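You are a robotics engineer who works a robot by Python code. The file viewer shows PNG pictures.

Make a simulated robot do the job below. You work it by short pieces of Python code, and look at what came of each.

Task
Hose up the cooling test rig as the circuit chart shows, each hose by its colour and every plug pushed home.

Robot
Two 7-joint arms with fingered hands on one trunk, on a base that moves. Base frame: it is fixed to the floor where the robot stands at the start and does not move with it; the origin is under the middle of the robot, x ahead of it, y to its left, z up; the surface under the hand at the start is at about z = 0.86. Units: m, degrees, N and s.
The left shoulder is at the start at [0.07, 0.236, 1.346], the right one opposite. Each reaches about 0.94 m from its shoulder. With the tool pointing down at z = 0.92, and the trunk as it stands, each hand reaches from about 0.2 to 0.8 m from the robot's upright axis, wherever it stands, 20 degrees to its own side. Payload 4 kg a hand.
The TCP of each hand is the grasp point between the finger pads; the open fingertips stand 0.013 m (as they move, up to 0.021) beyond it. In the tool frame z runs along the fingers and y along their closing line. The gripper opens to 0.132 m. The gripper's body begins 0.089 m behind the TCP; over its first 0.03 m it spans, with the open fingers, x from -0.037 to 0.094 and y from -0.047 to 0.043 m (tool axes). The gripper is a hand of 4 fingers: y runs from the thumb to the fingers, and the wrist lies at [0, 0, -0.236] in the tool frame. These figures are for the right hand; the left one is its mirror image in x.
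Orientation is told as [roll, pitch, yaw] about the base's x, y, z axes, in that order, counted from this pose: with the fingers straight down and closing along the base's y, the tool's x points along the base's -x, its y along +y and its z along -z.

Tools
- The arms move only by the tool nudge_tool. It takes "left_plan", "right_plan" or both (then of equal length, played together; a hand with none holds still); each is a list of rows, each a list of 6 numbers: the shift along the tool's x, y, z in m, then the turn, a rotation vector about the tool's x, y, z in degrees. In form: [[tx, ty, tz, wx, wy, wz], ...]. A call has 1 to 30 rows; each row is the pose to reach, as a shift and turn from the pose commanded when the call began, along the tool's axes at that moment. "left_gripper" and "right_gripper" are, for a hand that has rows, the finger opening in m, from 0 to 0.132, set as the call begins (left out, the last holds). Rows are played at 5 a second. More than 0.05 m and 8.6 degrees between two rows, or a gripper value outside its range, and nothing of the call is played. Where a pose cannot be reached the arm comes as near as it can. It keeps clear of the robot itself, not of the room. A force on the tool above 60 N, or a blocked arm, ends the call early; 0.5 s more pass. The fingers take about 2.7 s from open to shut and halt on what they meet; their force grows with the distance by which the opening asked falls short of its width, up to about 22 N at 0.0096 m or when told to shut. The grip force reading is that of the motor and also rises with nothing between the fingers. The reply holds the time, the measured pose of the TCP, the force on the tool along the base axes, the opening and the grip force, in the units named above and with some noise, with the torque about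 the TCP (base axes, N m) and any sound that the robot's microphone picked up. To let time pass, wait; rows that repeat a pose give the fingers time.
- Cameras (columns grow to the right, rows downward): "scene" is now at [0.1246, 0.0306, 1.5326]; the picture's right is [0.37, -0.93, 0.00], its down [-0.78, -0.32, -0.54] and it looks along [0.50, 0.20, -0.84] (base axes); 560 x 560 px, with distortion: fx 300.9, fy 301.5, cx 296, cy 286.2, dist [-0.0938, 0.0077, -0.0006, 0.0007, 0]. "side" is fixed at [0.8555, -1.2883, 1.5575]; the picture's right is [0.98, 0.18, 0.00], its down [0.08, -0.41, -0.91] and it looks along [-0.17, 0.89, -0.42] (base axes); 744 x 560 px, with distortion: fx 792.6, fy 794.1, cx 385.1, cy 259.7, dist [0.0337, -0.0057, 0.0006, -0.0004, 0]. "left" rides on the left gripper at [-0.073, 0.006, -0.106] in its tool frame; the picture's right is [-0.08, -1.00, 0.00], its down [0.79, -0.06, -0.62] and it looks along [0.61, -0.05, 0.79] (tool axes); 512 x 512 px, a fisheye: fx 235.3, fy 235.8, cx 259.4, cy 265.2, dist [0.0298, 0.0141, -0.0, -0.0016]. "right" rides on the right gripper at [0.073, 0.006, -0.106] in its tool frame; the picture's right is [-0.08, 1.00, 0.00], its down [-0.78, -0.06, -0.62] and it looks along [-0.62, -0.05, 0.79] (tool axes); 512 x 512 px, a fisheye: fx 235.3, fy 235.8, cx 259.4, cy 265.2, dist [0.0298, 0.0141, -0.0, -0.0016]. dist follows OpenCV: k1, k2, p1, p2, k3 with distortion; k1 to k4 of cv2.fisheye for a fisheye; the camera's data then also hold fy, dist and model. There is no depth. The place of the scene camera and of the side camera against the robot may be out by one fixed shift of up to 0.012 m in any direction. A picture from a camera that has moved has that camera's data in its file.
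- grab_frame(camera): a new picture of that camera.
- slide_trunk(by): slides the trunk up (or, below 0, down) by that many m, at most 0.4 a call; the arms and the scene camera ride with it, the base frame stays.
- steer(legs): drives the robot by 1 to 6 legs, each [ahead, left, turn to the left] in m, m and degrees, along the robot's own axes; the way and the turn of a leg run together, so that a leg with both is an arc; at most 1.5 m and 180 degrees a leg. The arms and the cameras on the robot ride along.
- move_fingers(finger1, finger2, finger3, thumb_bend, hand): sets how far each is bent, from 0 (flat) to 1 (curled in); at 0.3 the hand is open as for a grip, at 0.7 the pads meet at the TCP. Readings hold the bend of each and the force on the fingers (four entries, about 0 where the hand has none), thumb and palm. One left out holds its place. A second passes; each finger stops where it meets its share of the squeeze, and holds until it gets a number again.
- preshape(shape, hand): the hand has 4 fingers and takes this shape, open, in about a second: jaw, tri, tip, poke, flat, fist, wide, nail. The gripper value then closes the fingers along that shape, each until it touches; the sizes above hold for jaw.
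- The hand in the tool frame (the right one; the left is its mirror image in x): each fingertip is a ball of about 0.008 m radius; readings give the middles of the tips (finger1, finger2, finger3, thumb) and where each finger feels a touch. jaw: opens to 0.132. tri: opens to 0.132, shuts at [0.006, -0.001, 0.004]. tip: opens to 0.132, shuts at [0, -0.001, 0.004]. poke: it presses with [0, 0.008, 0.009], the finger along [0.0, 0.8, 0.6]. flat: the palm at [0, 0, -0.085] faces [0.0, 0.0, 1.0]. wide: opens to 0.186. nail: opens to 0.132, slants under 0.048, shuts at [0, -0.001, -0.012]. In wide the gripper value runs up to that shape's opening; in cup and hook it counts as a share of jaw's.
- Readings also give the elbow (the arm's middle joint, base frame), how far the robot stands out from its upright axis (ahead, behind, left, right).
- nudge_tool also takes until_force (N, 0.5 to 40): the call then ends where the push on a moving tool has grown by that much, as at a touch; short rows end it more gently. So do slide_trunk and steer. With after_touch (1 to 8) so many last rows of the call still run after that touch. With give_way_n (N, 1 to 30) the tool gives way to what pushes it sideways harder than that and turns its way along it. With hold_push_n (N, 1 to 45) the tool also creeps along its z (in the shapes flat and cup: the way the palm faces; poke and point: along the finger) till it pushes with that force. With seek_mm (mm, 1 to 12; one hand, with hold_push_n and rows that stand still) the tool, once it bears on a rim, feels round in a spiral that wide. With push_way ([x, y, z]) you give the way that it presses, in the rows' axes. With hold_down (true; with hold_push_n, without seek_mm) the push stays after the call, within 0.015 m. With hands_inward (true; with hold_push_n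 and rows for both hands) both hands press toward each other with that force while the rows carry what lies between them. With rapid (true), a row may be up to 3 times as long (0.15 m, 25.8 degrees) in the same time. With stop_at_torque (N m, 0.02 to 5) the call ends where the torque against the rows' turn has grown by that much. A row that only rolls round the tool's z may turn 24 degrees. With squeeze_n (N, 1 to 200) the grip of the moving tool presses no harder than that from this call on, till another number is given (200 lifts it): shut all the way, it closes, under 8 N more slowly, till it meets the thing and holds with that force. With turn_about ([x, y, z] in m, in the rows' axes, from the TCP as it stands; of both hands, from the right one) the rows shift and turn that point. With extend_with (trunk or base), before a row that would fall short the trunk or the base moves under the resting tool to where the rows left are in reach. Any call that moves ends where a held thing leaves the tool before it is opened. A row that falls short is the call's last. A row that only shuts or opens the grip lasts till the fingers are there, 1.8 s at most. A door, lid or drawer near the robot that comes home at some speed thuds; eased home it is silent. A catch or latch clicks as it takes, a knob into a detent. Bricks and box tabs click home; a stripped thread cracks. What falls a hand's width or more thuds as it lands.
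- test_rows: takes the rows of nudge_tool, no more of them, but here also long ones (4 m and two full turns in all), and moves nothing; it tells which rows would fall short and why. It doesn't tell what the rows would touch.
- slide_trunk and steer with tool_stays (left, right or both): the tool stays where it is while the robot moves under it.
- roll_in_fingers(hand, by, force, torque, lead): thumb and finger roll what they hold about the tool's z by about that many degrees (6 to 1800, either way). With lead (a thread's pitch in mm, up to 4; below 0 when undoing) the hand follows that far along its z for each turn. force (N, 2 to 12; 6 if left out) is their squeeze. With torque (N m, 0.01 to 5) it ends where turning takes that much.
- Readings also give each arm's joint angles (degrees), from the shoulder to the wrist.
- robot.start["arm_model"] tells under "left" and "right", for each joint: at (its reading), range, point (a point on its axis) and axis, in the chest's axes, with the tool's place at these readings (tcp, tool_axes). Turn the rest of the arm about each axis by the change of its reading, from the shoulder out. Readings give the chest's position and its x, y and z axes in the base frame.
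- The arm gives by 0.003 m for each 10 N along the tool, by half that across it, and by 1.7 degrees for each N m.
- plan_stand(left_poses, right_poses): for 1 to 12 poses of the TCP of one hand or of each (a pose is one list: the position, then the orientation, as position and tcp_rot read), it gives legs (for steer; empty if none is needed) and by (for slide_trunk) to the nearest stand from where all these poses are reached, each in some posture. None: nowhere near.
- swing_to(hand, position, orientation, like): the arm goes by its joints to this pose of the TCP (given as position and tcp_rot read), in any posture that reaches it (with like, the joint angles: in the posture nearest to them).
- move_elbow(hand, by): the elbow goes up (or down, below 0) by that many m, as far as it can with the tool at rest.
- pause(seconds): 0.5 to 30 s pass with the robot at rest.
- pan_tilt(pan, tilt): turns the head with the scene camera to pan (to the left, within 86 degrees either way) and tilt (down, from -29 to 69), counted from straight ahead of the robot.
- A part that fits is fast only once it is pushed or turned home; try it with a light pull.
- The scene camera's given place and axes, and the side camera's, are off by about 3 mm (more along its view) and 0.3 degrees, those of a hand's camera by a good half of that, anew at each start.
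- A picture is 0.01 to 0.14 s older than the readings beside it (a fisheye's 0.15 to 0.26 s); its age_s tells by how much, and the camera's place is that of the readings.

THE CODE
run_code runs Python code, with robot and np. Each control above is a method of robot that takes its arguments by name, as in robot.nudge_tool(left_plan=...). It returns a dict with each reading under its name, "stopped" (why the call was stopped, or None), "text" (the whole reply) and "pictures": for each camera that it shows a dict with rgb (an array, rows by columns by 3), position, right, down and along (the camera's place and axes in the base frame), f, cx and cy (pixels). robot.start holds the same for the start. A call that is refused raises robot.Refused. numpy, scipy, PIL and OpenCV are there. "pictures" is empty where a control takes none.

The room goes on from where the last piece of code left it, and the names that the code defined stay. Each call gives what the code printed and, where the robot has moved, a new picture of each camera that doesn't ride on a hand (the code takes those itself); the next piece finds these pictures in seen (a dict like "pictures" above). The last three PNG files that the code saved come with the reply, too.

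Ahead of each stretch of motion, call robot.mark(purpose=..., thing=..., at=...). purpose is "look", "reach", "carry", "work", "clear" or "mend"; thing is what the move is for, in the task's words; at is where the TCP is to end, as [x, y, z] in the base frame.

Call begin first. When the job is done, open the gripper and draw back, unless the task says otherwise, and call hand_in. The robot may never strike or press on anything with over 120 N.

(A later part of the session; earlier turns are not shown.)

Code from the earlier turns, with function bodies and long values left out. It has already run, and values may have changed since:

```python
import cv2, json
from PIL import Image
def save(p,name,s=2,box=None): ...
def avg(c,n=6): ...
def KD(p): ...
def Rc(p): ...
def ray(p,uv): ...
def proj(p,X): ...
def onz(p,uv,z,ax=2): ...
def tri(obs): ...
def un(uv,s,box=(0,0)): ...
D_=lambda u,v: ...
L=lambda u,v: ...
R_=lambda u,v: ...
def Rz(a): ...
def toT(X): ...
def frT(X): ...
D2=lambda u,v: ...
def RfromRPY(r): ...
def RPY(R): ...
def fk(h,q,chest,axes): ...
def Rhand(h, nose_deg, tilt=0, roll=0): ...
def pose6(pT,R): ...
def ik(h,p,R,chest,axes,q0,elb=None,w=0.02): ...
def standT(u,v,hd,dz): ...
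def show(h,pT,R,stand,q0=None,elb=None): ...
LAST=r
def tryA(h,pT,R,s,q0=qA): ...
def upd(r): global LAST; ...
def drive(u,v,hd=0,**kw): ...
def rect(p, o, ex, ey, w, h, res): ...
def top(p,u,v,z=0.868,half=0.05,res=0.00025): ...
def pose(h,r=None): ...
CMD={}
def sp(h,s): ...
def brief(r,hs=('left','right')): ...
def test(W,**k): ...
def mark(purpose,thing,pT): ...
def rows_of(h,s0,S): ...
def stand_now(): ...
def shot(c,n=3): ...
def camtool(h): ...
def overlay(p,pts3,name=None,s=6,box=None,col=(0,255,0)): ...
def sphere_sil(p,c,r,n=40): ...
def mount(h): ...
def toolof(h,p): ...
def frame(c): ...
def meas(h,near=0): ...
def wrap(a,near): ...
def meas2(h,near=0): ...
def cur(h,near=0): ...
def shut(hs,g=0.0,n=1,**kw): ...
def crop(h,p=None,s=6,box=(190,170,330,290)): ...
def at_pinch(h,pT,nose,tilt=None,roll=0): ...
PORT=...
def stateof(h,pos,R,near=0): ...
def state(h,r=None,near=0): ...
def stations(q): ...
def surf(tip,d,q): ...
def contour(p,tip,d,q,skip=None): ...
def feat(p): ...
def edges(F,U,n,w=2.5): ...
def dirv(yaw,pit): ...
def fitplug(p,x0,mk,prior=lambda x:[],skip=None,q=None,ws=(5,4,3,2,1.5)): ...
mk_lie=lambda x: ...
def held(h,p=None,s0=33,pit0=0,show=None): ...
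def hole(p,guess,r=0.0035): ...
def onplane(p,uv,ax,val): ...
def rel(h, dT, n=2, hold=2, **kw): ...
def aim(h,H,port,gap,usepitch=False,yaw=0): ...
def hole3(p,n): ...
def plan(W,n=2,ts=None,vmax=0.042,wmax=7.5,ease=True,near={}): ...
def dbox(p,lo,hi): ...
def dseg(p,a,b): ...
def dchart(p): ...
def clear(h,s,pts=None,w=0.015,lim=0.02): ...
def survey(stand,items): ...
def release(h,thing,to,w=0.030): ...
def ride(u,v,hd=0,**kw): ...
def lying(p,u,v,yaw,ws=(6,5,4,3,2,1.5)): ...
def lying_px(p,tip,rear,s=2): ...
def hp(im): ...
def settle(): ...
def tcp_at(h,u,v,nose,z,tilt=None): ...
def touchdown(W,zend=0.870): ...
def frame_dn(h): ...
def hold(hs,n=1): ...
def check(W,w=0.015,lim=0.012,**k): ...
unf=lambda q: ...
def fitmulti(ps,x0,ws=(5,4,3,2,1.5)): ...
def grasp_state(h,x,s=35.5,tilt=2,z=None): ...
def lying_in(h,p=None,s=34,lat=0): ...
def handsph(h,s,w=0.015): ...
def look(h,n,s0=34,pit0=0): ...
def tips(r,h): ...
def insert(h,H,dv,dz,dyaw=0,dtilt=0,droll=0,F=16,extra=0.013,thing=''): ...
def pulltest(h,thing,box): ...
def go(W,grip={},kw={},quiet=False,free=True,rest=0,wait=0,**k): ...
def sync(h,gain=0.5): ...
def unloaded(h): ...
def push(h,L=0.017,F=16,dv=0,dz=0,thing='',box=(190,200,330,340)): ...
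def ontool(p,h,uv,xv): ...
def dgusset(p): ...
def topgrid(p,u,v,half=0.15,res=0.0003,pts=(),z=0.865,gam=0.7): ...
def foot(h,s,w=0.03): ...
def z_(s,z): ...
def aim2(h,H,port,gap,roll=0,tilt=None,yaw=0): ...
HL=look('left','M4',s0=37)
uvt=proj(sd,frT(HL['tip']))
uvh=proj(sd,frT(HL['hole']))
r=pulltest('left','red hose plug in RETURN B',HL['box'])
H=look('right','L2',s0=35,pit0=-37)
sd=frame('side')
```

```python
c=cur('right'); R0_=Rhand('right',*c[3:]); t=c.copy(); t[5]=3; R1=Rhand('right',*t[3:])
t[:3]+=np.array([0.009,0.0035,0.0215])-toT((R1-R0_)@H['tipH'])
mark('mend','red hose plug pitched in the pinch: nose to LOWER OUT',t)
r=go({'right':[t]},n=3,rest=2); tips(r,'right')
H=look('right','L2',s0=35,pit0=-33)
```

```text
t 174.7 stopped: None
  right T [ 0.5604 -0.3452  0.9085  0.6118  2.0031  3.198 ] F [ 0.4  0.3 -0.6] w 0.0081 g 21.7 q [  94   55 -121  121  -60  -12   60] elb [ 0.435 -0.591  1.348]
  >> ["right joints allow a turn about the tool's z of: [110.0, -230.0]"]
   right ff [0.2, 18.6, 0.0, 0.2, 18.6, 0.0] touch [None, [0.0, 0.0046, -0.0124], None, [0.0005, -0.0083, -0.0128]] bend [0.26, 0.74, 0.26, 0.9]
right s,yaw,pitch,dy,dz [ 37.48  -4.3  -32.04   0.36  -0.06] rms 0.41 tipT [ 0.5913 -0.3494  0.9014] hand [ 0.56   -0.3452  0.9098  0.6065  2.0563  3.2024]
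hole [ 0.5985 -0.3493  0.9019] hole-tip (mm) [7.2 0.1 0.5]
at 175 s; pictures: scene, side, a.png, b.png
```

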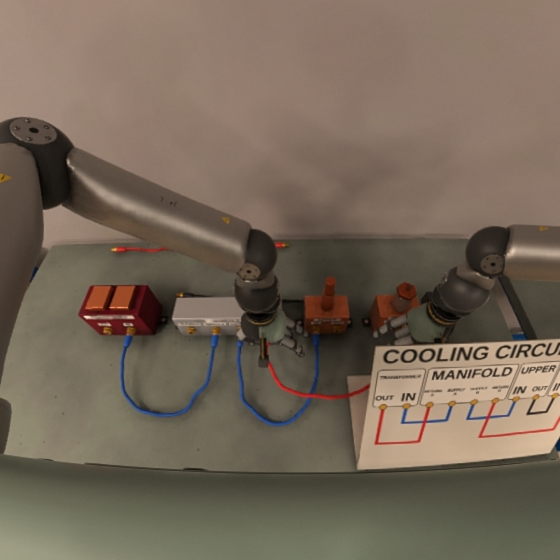

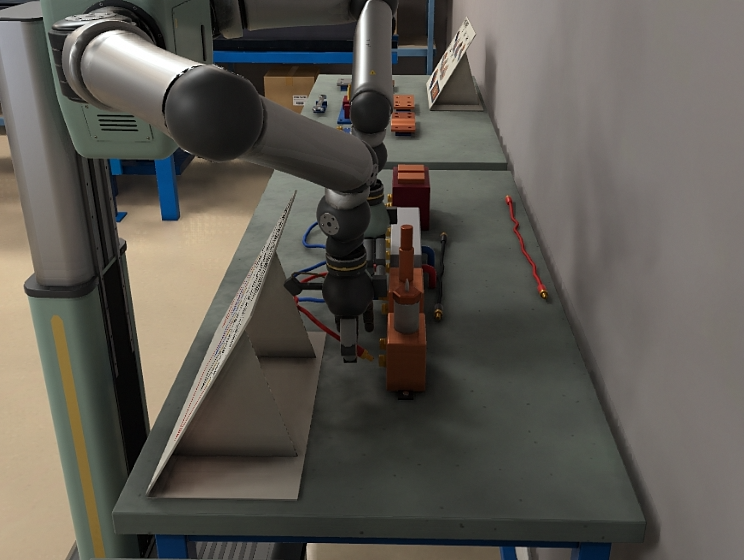

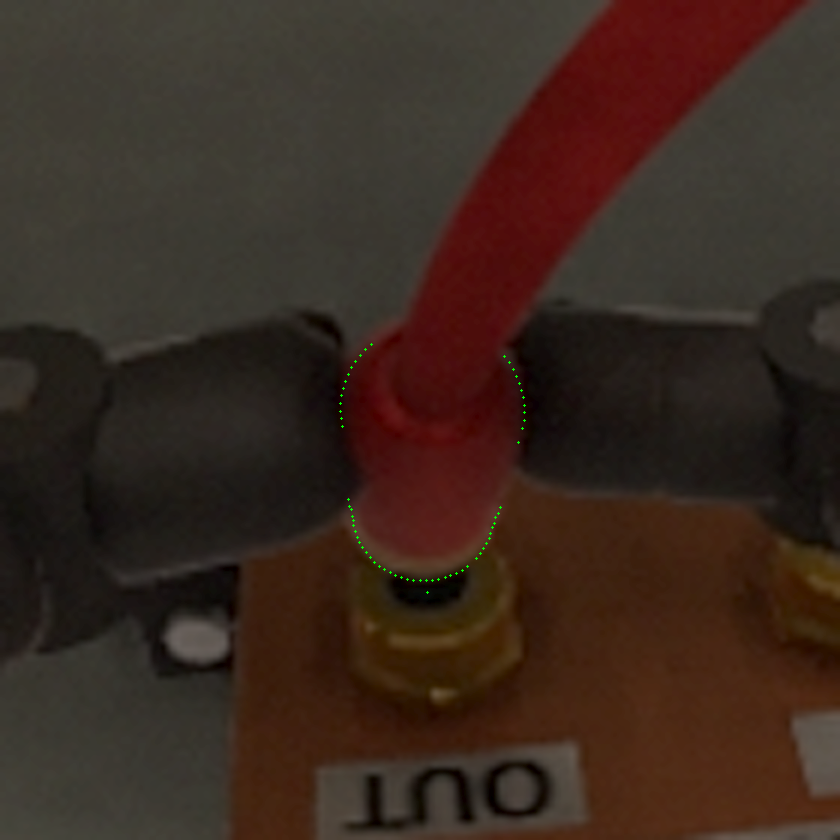

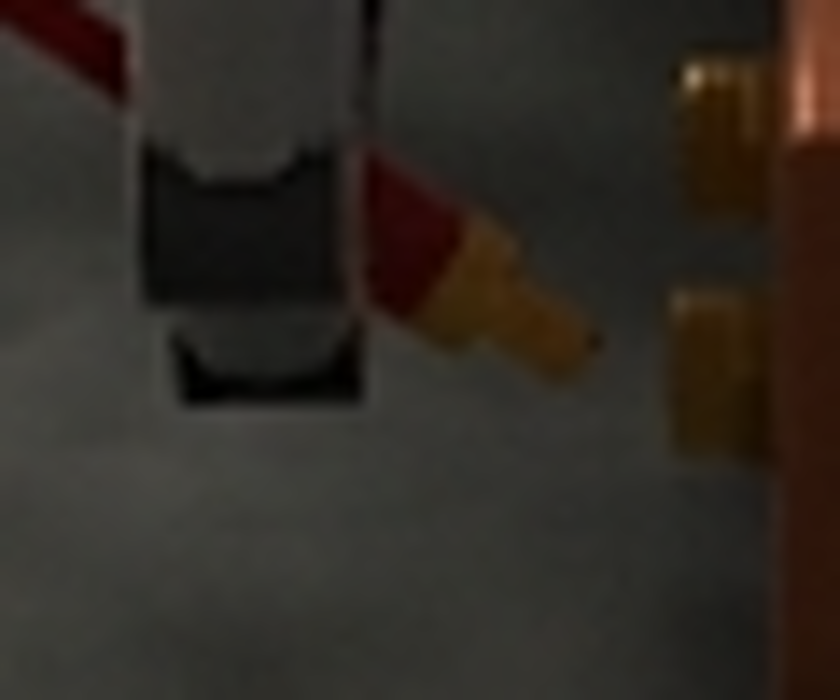

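```python
c=cur('right'); m0=meas2('right')
S=[c+np.array([du,0.0003,dz,0,0,0]) for du,dz in [(0.004,-0.0005),(0.007,-0.001),(0.0095,-0.0016),(0.011,-0.002),(0.0125,-0.0024),(0.014,-0.0029),(0.0155,-0.0033),(0.017,-0.0036)]]
mark('work','red hose plug into LOWER OUT',c+[0.02,0,-0.02,0,0,0])
r=upd(robot.nudge_tool(right_plan=rows_of('right',c,S),until_force=3)); CMD.pop('right',None); brief(r,['right']); tips(r,'right')
print('moved',((meas2('right')-m0)[:3]*1e3).round(1))
def sidecrop(n,name='b.png'):
    sd=frame('side'); uv=proj(sd,frT(PORT[n])).round().astype(int); box=(uv[0]-45,uv[1]-28,uv[0]+15,uv[1]+22)
    im=np.mean([frame('side')['rgb'][box[1]:box[3],box[0]:box[2]] for i in range(4)],0)
    im=cv2.resize(im,None,fx=14,fy=14,interpolation=cv2.INTER_CUBIC); Image.fromarray(np.clip(255*(np.clip(im,0,255)/255.)**0.65,0,255).astype(np.uint8)).save(name)
sidecrop('L2'); Image.fromarray(crop('right',box=H['box'])).save('a.png')
```

```text
t 176.8 stopped: stopped in row 7 (right hand): the force on the tool changed by as much as was asked; the commanded pose now lies on the row's line, as far along as the tool got
  right T [ 0.5714 -0.3469  0.907   0.6118  2.0031  3.198 ] F [-1.9  0.6  0.7] w 0.0082 g 21.9 q [  93   54 -120  118  -60  -12   59] elb [ 0.439 -0.586  1.35 ]
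  >> ["right joints allow a turn about the tool's z of: [110.0, -230.0]", "stopped in row 7 (right hand): the force on the tool changed by as much as was asked; the commanded pose now lies on the row's line, as far along as the tool got"]
   right ff [0.0, 19.3, 0.0, 0.1, 19.1, 0.0] touch [None, [0.0001, 0.005, -0.0133], None, [-0.0007, -0.0085, -0.0119]] bend [0.26, 0.74, 0.26, 0.91]
moved [11.  -0.9 -2.2]
at 177 s; pictures: scene, side, b.png, a.png
```

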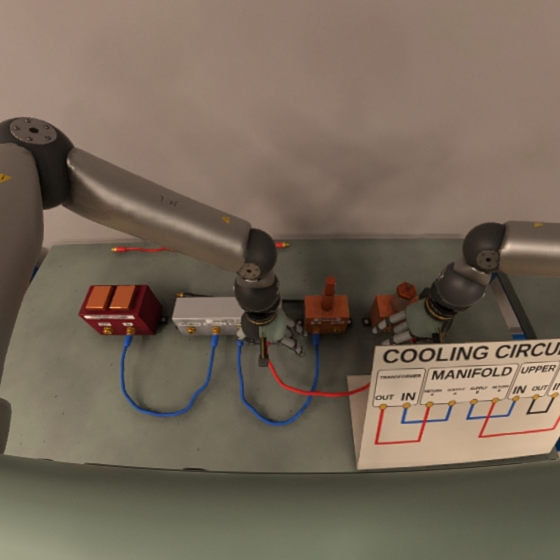

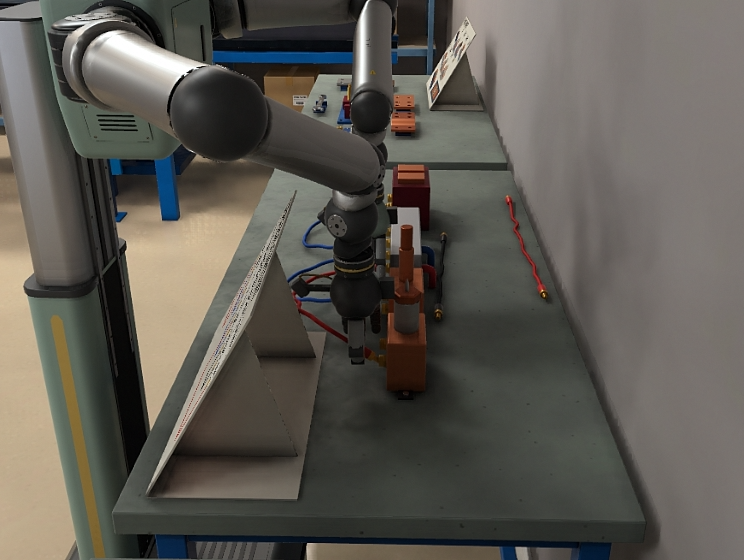

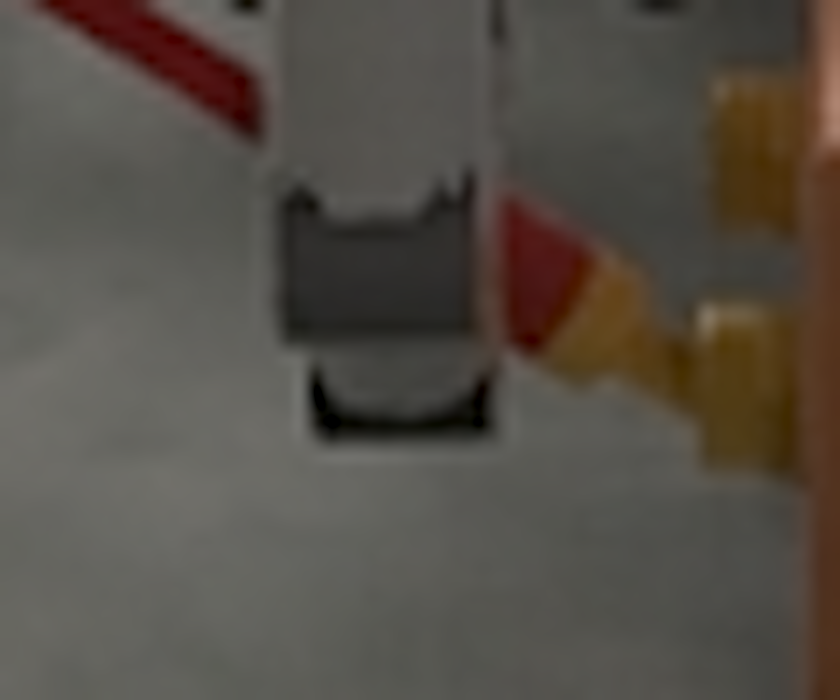

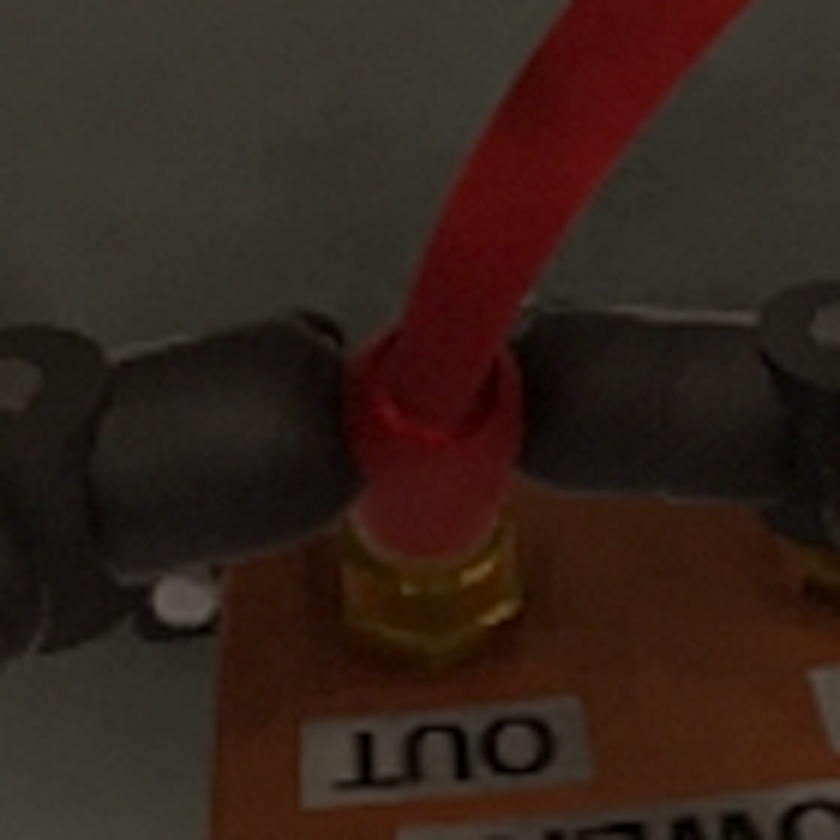

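```python
_,R=toolof('right',frame('right')); m0=meas2('right')
ths=np.radians([29,25,21,17,13,9,5,2,0]); s_=0.036; th0=np.radians(32)
deeper=np.array([0.2,0.6,1.0,1.5,2.2,3.0,4.0,4.8,5.3])*1e-3
rows=[]
for th,dd in zip(ths,deeper):
    dT=np.array([-s_*(np.cos(th)-np.cos(th0))+dd,0.0009*(1-th/th0),s_*(np.sin(th)-np.sin(th0))+0.0005*(1-th/th0)])
    rows.append([float(x) for x in np.r_[R.T@frT(dT),0,0,0]])
pw=[float(x) for x in R.T@frT([1,0,0])]
r=upd(robot.nudge_tool(right_plan=rows,hold_push_n=3,push_way=pw)); CMD.pop('right',None); brief(r,['right']); tips(r,'right')
print('moved',((meas2('right')-m0)[:3]*1e3).round(1))
sidecrop('L2'); Image.fromarray(crop('right',box=H['box'])).save('a.png')
```

```text
t 179.3 stopped: None
  right T [ 0.5679 -0.3448  0.8911  0.5205  2.3032  2.9976] F [-7.1 -0.4  4.8] w 0.009 g 22.3 q [  91   54 -121  117  -58  -13   58] elb [ 0.438 -0.583  1.34 ]
  >> ["right joints allow a turn about the tool's z of: [110.0, -230.0]"]
   right ff [0.0, 21.6, 0.1, 0.1, 22.0, 0.0] touch [None, [-0.0002, 0.0058, -0.0123], None, [-0.0001, -0.0084, -0.0136]] bend [0.26, 0.74, 0.26, 0.91]
moved [ -3.6   1.7 -16.1]
at 179 s; pictures: scene, side, b.png, a.png
```

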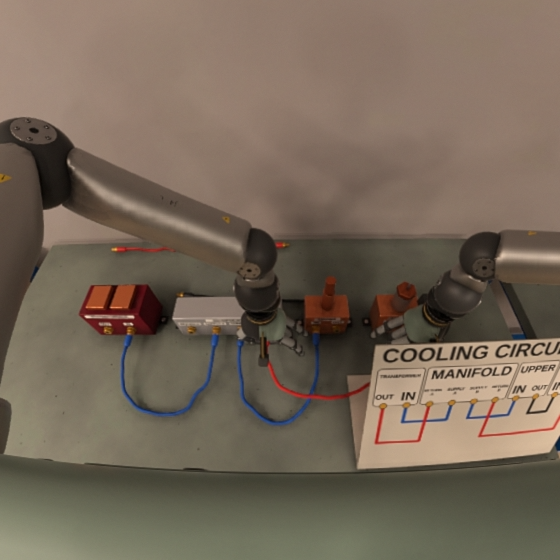

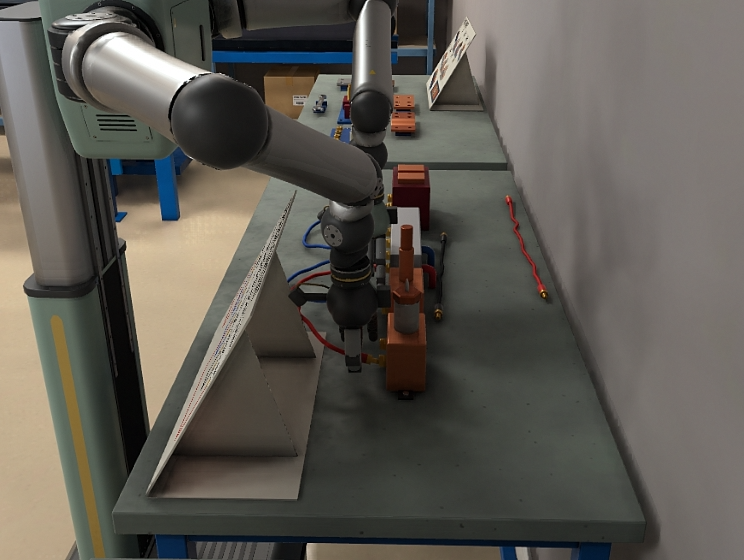

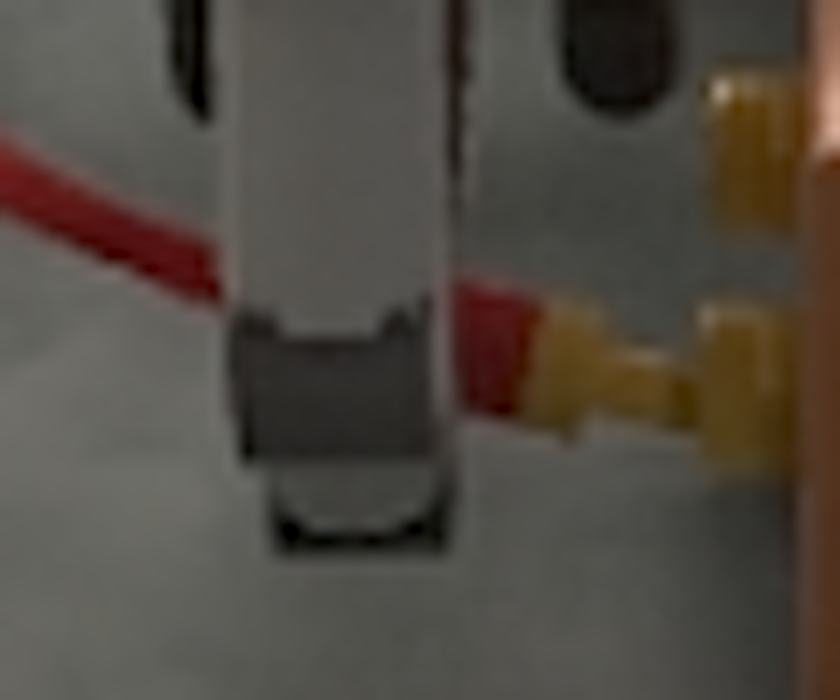

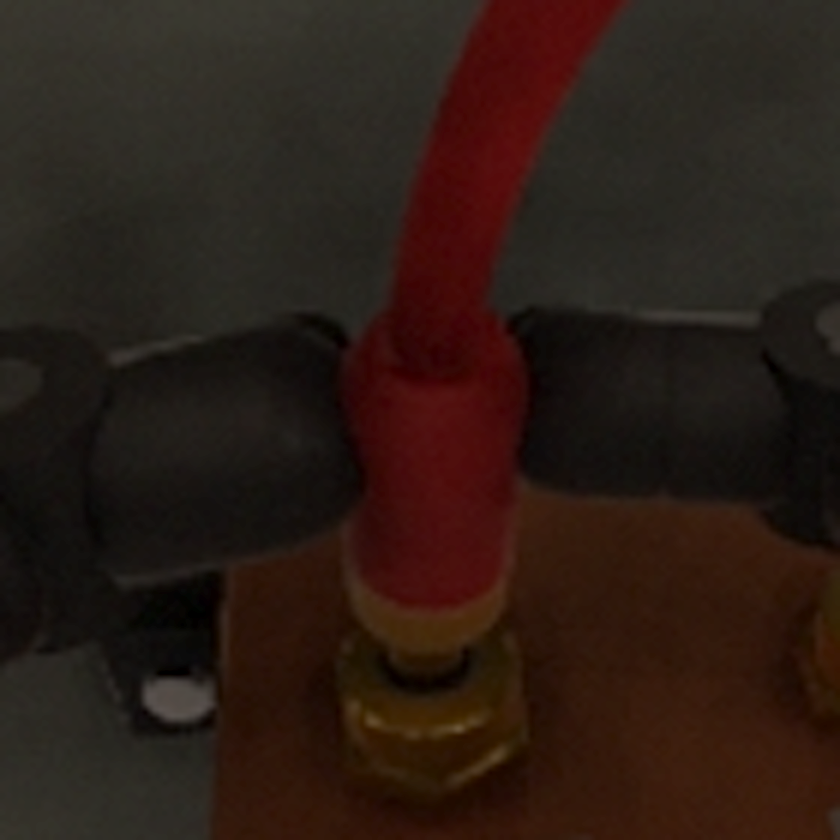

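```python
print(LAST['right_moment'])
_,R=toolof('right',frame('right')); m0=meas2('right')
rows=[[float(x) for x in np.r_[R.T@frT([du,0,dz]),0,0,0]] for du,dz in [(-0.0008,-0.0015),(-0.001,-0.003),(-0.001,-0.0042),(-0.0005,-0.005),(0,-0.005),(0,-0.005)]]
r=upd(robot.nudge_tool(right_plan=rows,hold_push_n=4,push_way=pw)); CMD.pop('right',None); brief(r,['right']); tips(r,'right')
print('moved',((meas2('right')-m0)[:3]*1e3).round(1),r['right_moment'],r['right_fingertips'])
sidecrop('L2'); Image.fromarray(crop('right',box=H['box'])).save('a.png'); save(frame('side'),'c.png',7,(240,220,400,400))
```

```text
[0.02, -0.21, -0.05]
t 180.6 stopped: None
  right T [ 0.5664 -0.3445  0.8864  0.4205  2.3032  2.9976] F [-5.   1.   5.1] w 0.009 g 21.5 q [  90   54 -121  117  -58  -14   58] elb [ 0.442 -0.58   1.332]
  >> ["right joints allow a turn about the tool's z of: [120.0, -230.0]"]
   right ff [0.0, 21.6, 0.0, 0.1, 22.0, 0.1] touch [None, [0.0002, 0.0059, -0.0127], None, [-0.0015, -0.0095, -0.0134]] bend [0.26, 0.74, 0.26, 0.91]
moved [-2.2 -0.7 -4.3] [0.01, -0.19, -0.06] [[0.0236, 0.0773, 0.0029], [-0.0006, 0.0103, -0.012], [-0.0232, 0.0792, 0.0029], [0.0001, -0.015, -0.0142]]
at 181 s; pictures: scene, side, b.png, a.png, c.png
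```

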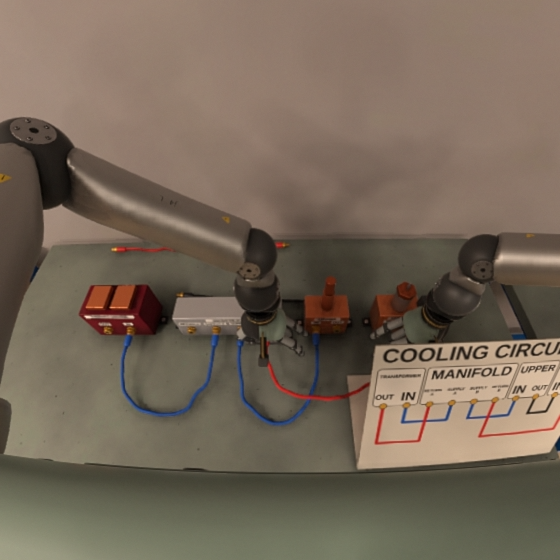

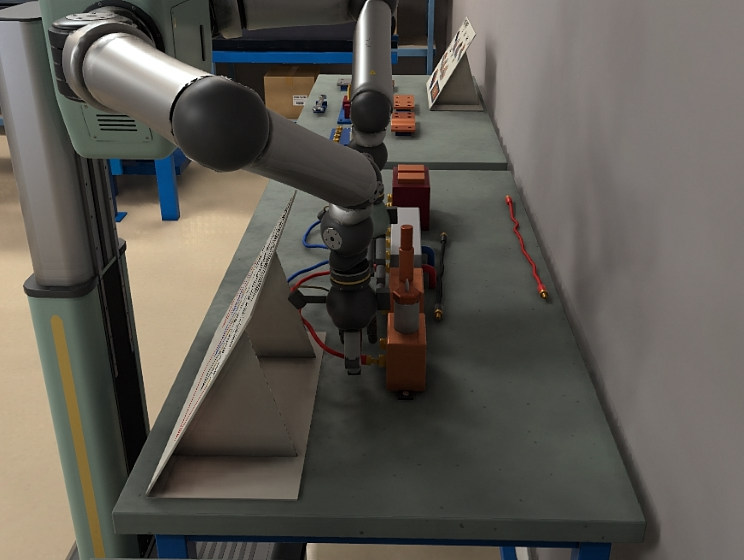

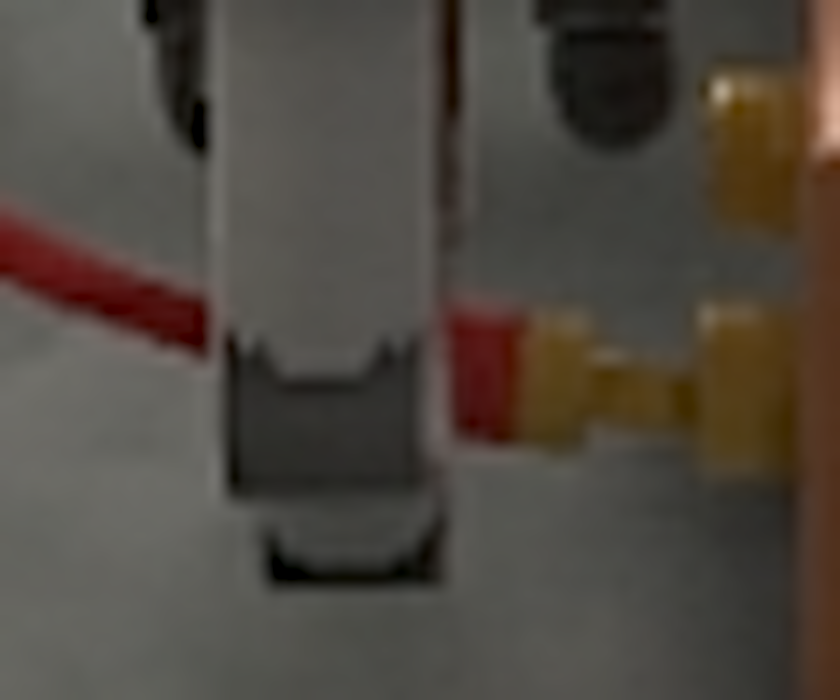

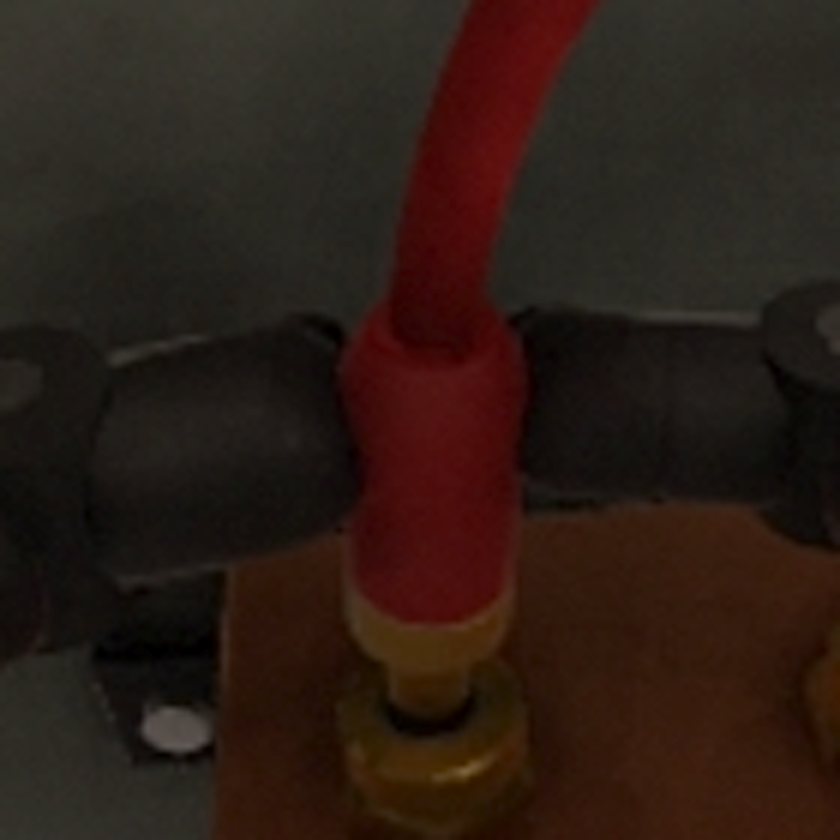

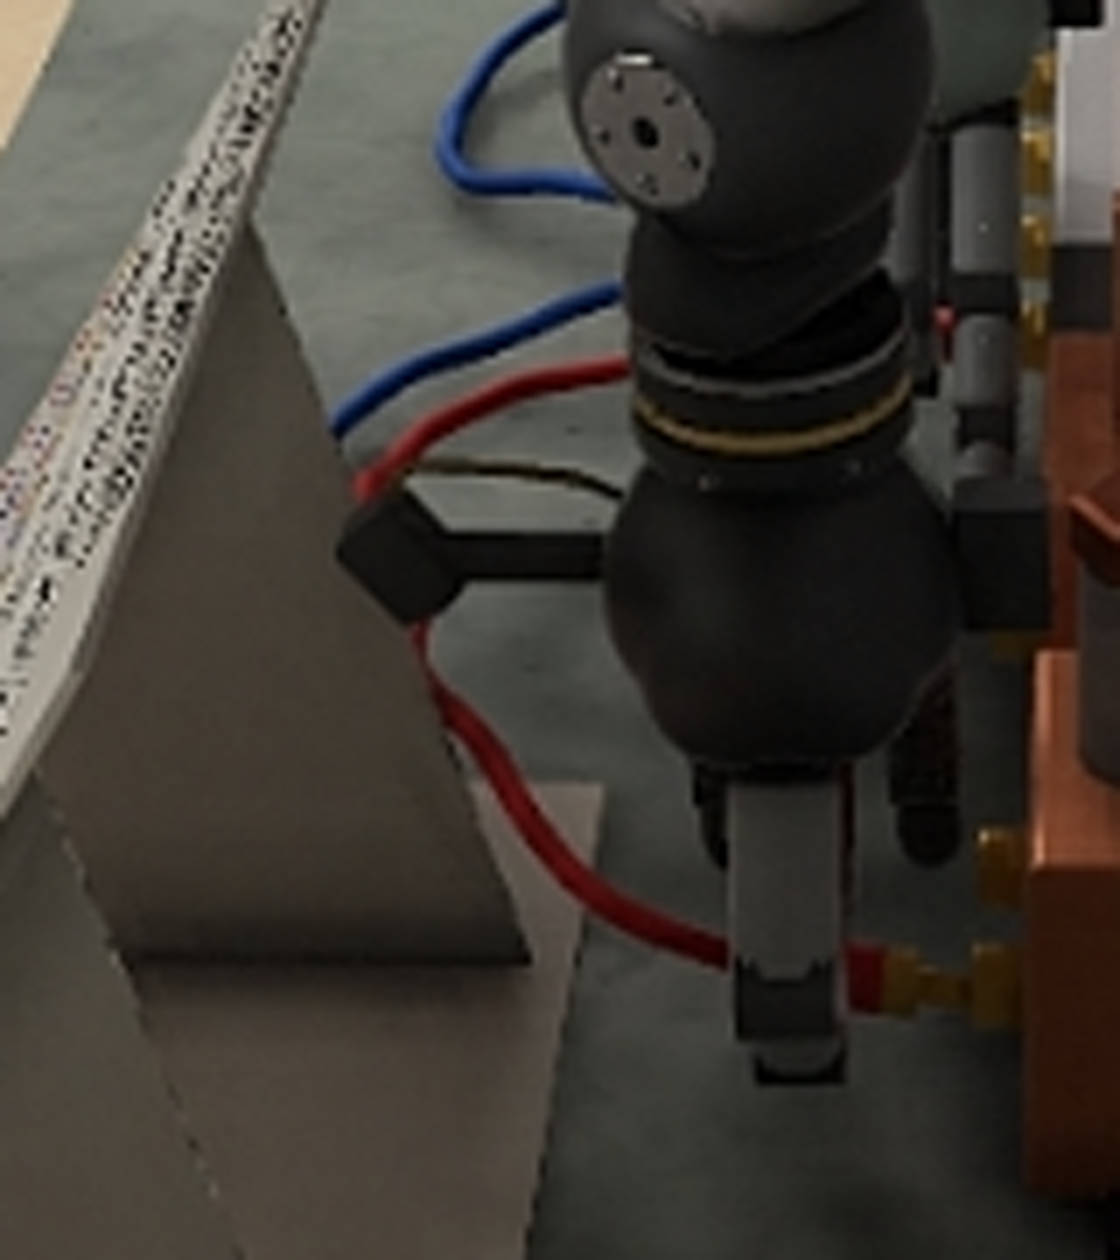

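```python
H2=held('right',s0=33,pit0=-3); print('hole',hole3(H2['p'],'L2'))
_,R=toolof('right',frame('right')); m0=meas2('right')
path=[(-0.0005,0.001),(0,0.002),(0.001,0.0025),(0.003,0.0027),(0.006,0.0027),(0.009,0.0025),(0.012,0.0025),(0.015,0.0025),(0.018,0.0025),(0.021,0.0025),(0.024,0.0025)]
rows=[[float(x) for x in np.r_[R.T@frT([du,0,dz]),0,0,0]] for du,dz in path]
r=upd(robot.nudge_tool(right_plan=rows,until_force=13)); CMD.pop('right',None); brief(r,['right']); tips(r,'right')
print('moved',((meas2('right')-m0)[:3]*1e3).round(1),r['right_moment'],r['right_fingertips'])
sidecrop('L2'); Image.fromarray(crop('right',box=H['box'])).save('a.png')
```

```text
right s,yaw,pitch,dy,dz [36.57 -5.64 -2.02  0.66 -0.05] rms 0.5 tipT [ 0.6005 -0.3496  0.8982] hand [ 0.5645 -0.3446  0.888   0.5095  2.2617  3.085 ]
hole [ 0.5985 -0.3484  0.9023]
t 183.2 stopped: stopped in row 11 (right hand): the force on the tool changed by as much as was asked; the commanded pose now lies on the row's line, as far along as the tool got heard: snap
  right T [ 0.5793 -0.3454  0.888   0.5286  2.3036  3.1974] F [ 1.3 -1.5 -0.2] w 0.0088 g 21.7 q [  90   53 -120  115  -58  -13   57] elb [ 0.446 -0.58   1.338]
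  >> ["right joints allow a turn about the tool's z of: [120.0, -230.0]", 'heard: snap', "stopped in row 11 (right hand): the force on the tool changed by as much as was asked; the commanded pose now lies on the row's line, as far along as the tool got"]
   right ff [0.1, 19.9, 0.0, 0.1, 21.1, 0.1] touch [None, [-0.0001, 0.0052, -0.0122], None, [-0.0001, -0.0094, -0.0133]] bend [0.26, 0.74, 0.26, 0.9]
moved [13.  -1.1  0.4] [-0.01, -0.03, -0.01] [[0.0236, 0.0773, 0.0029], [-0.0006, 0.0103, -0.012], [-0.0232, 0.0792, 0.0029], [-0.0001, -0.0172, -0.0129]]
at 183 s; pictures: scene, side, b.png, a.png
```

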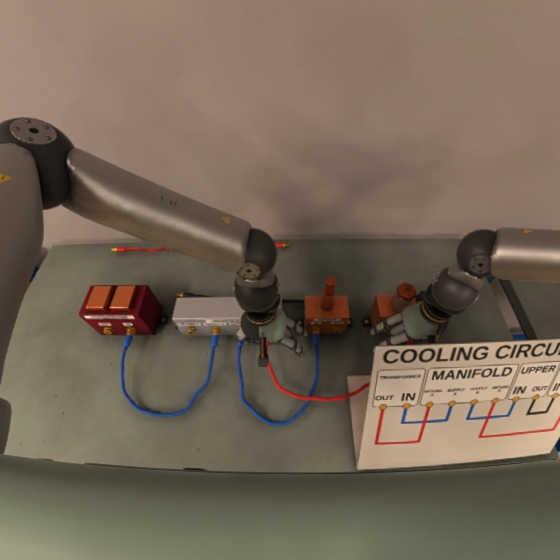

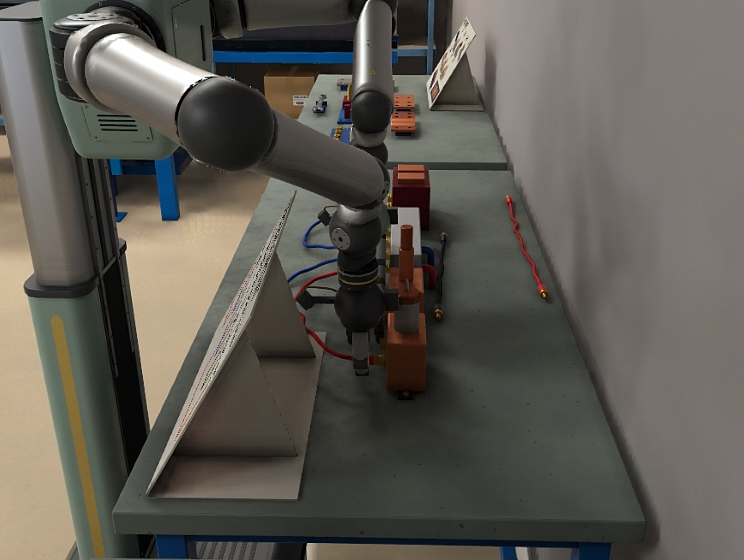

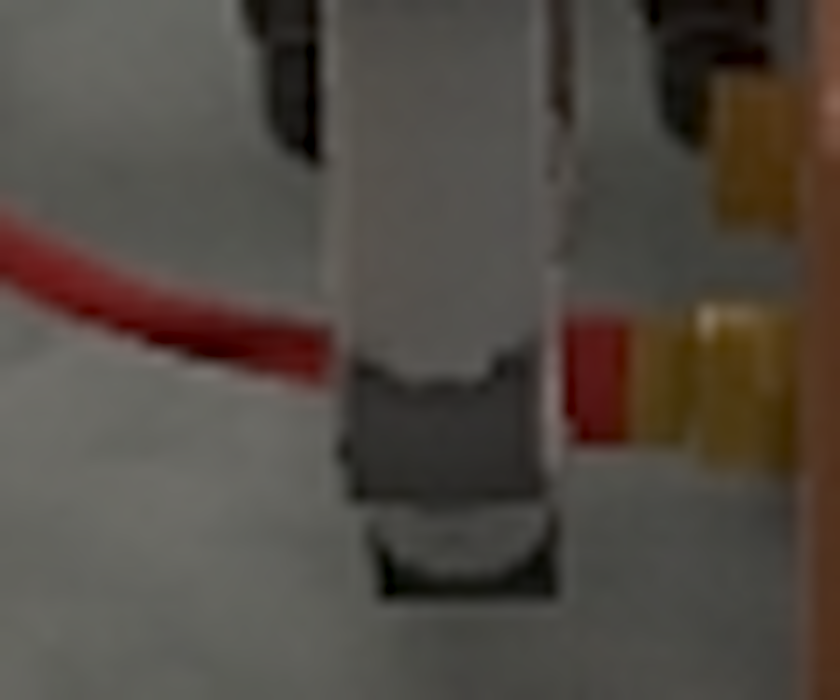

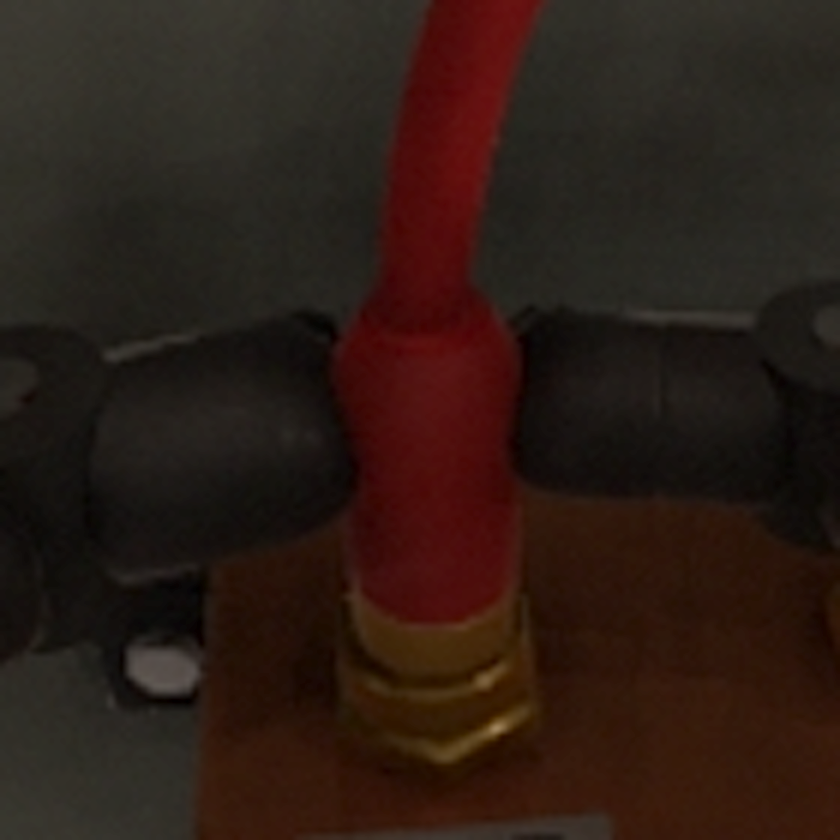

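```python
r=pulltest('right','red hose plug in LOWER OUT',H['box']); tips(r,'right')
save(frame('right'),'a.png',2); save(frame('side'),'c.png',7,(240,220,400,400))
```

```text
t 184.1 stopped: None
  right T [ 0.5791 -0.3453  0.8884  0.523   2.2034  3.1976] F [ 5.3 -0.8  0.5] w 0.0087 g 21.8 q [  90   53 -120  115  -58  -13   57] elb [ 0.443 -0.582  1.337]
  >> ["right joints allow a turn about the tool's z of: [120.0, -230.0]"]
  moved (mm) [-0.3  0.   0.4]
   right ff [0.0, 19.9, 0.0, 0.0, 20.5, 0.0] touch [None, [0.0, 0.0051, -0.0118], None, [-0.0003, -0.0087, -0.0126]] bend [0.26, 0.74, 0.26, 0.9]
at 184 s; pictures: scene, side, b.png, a.png, c.png
```

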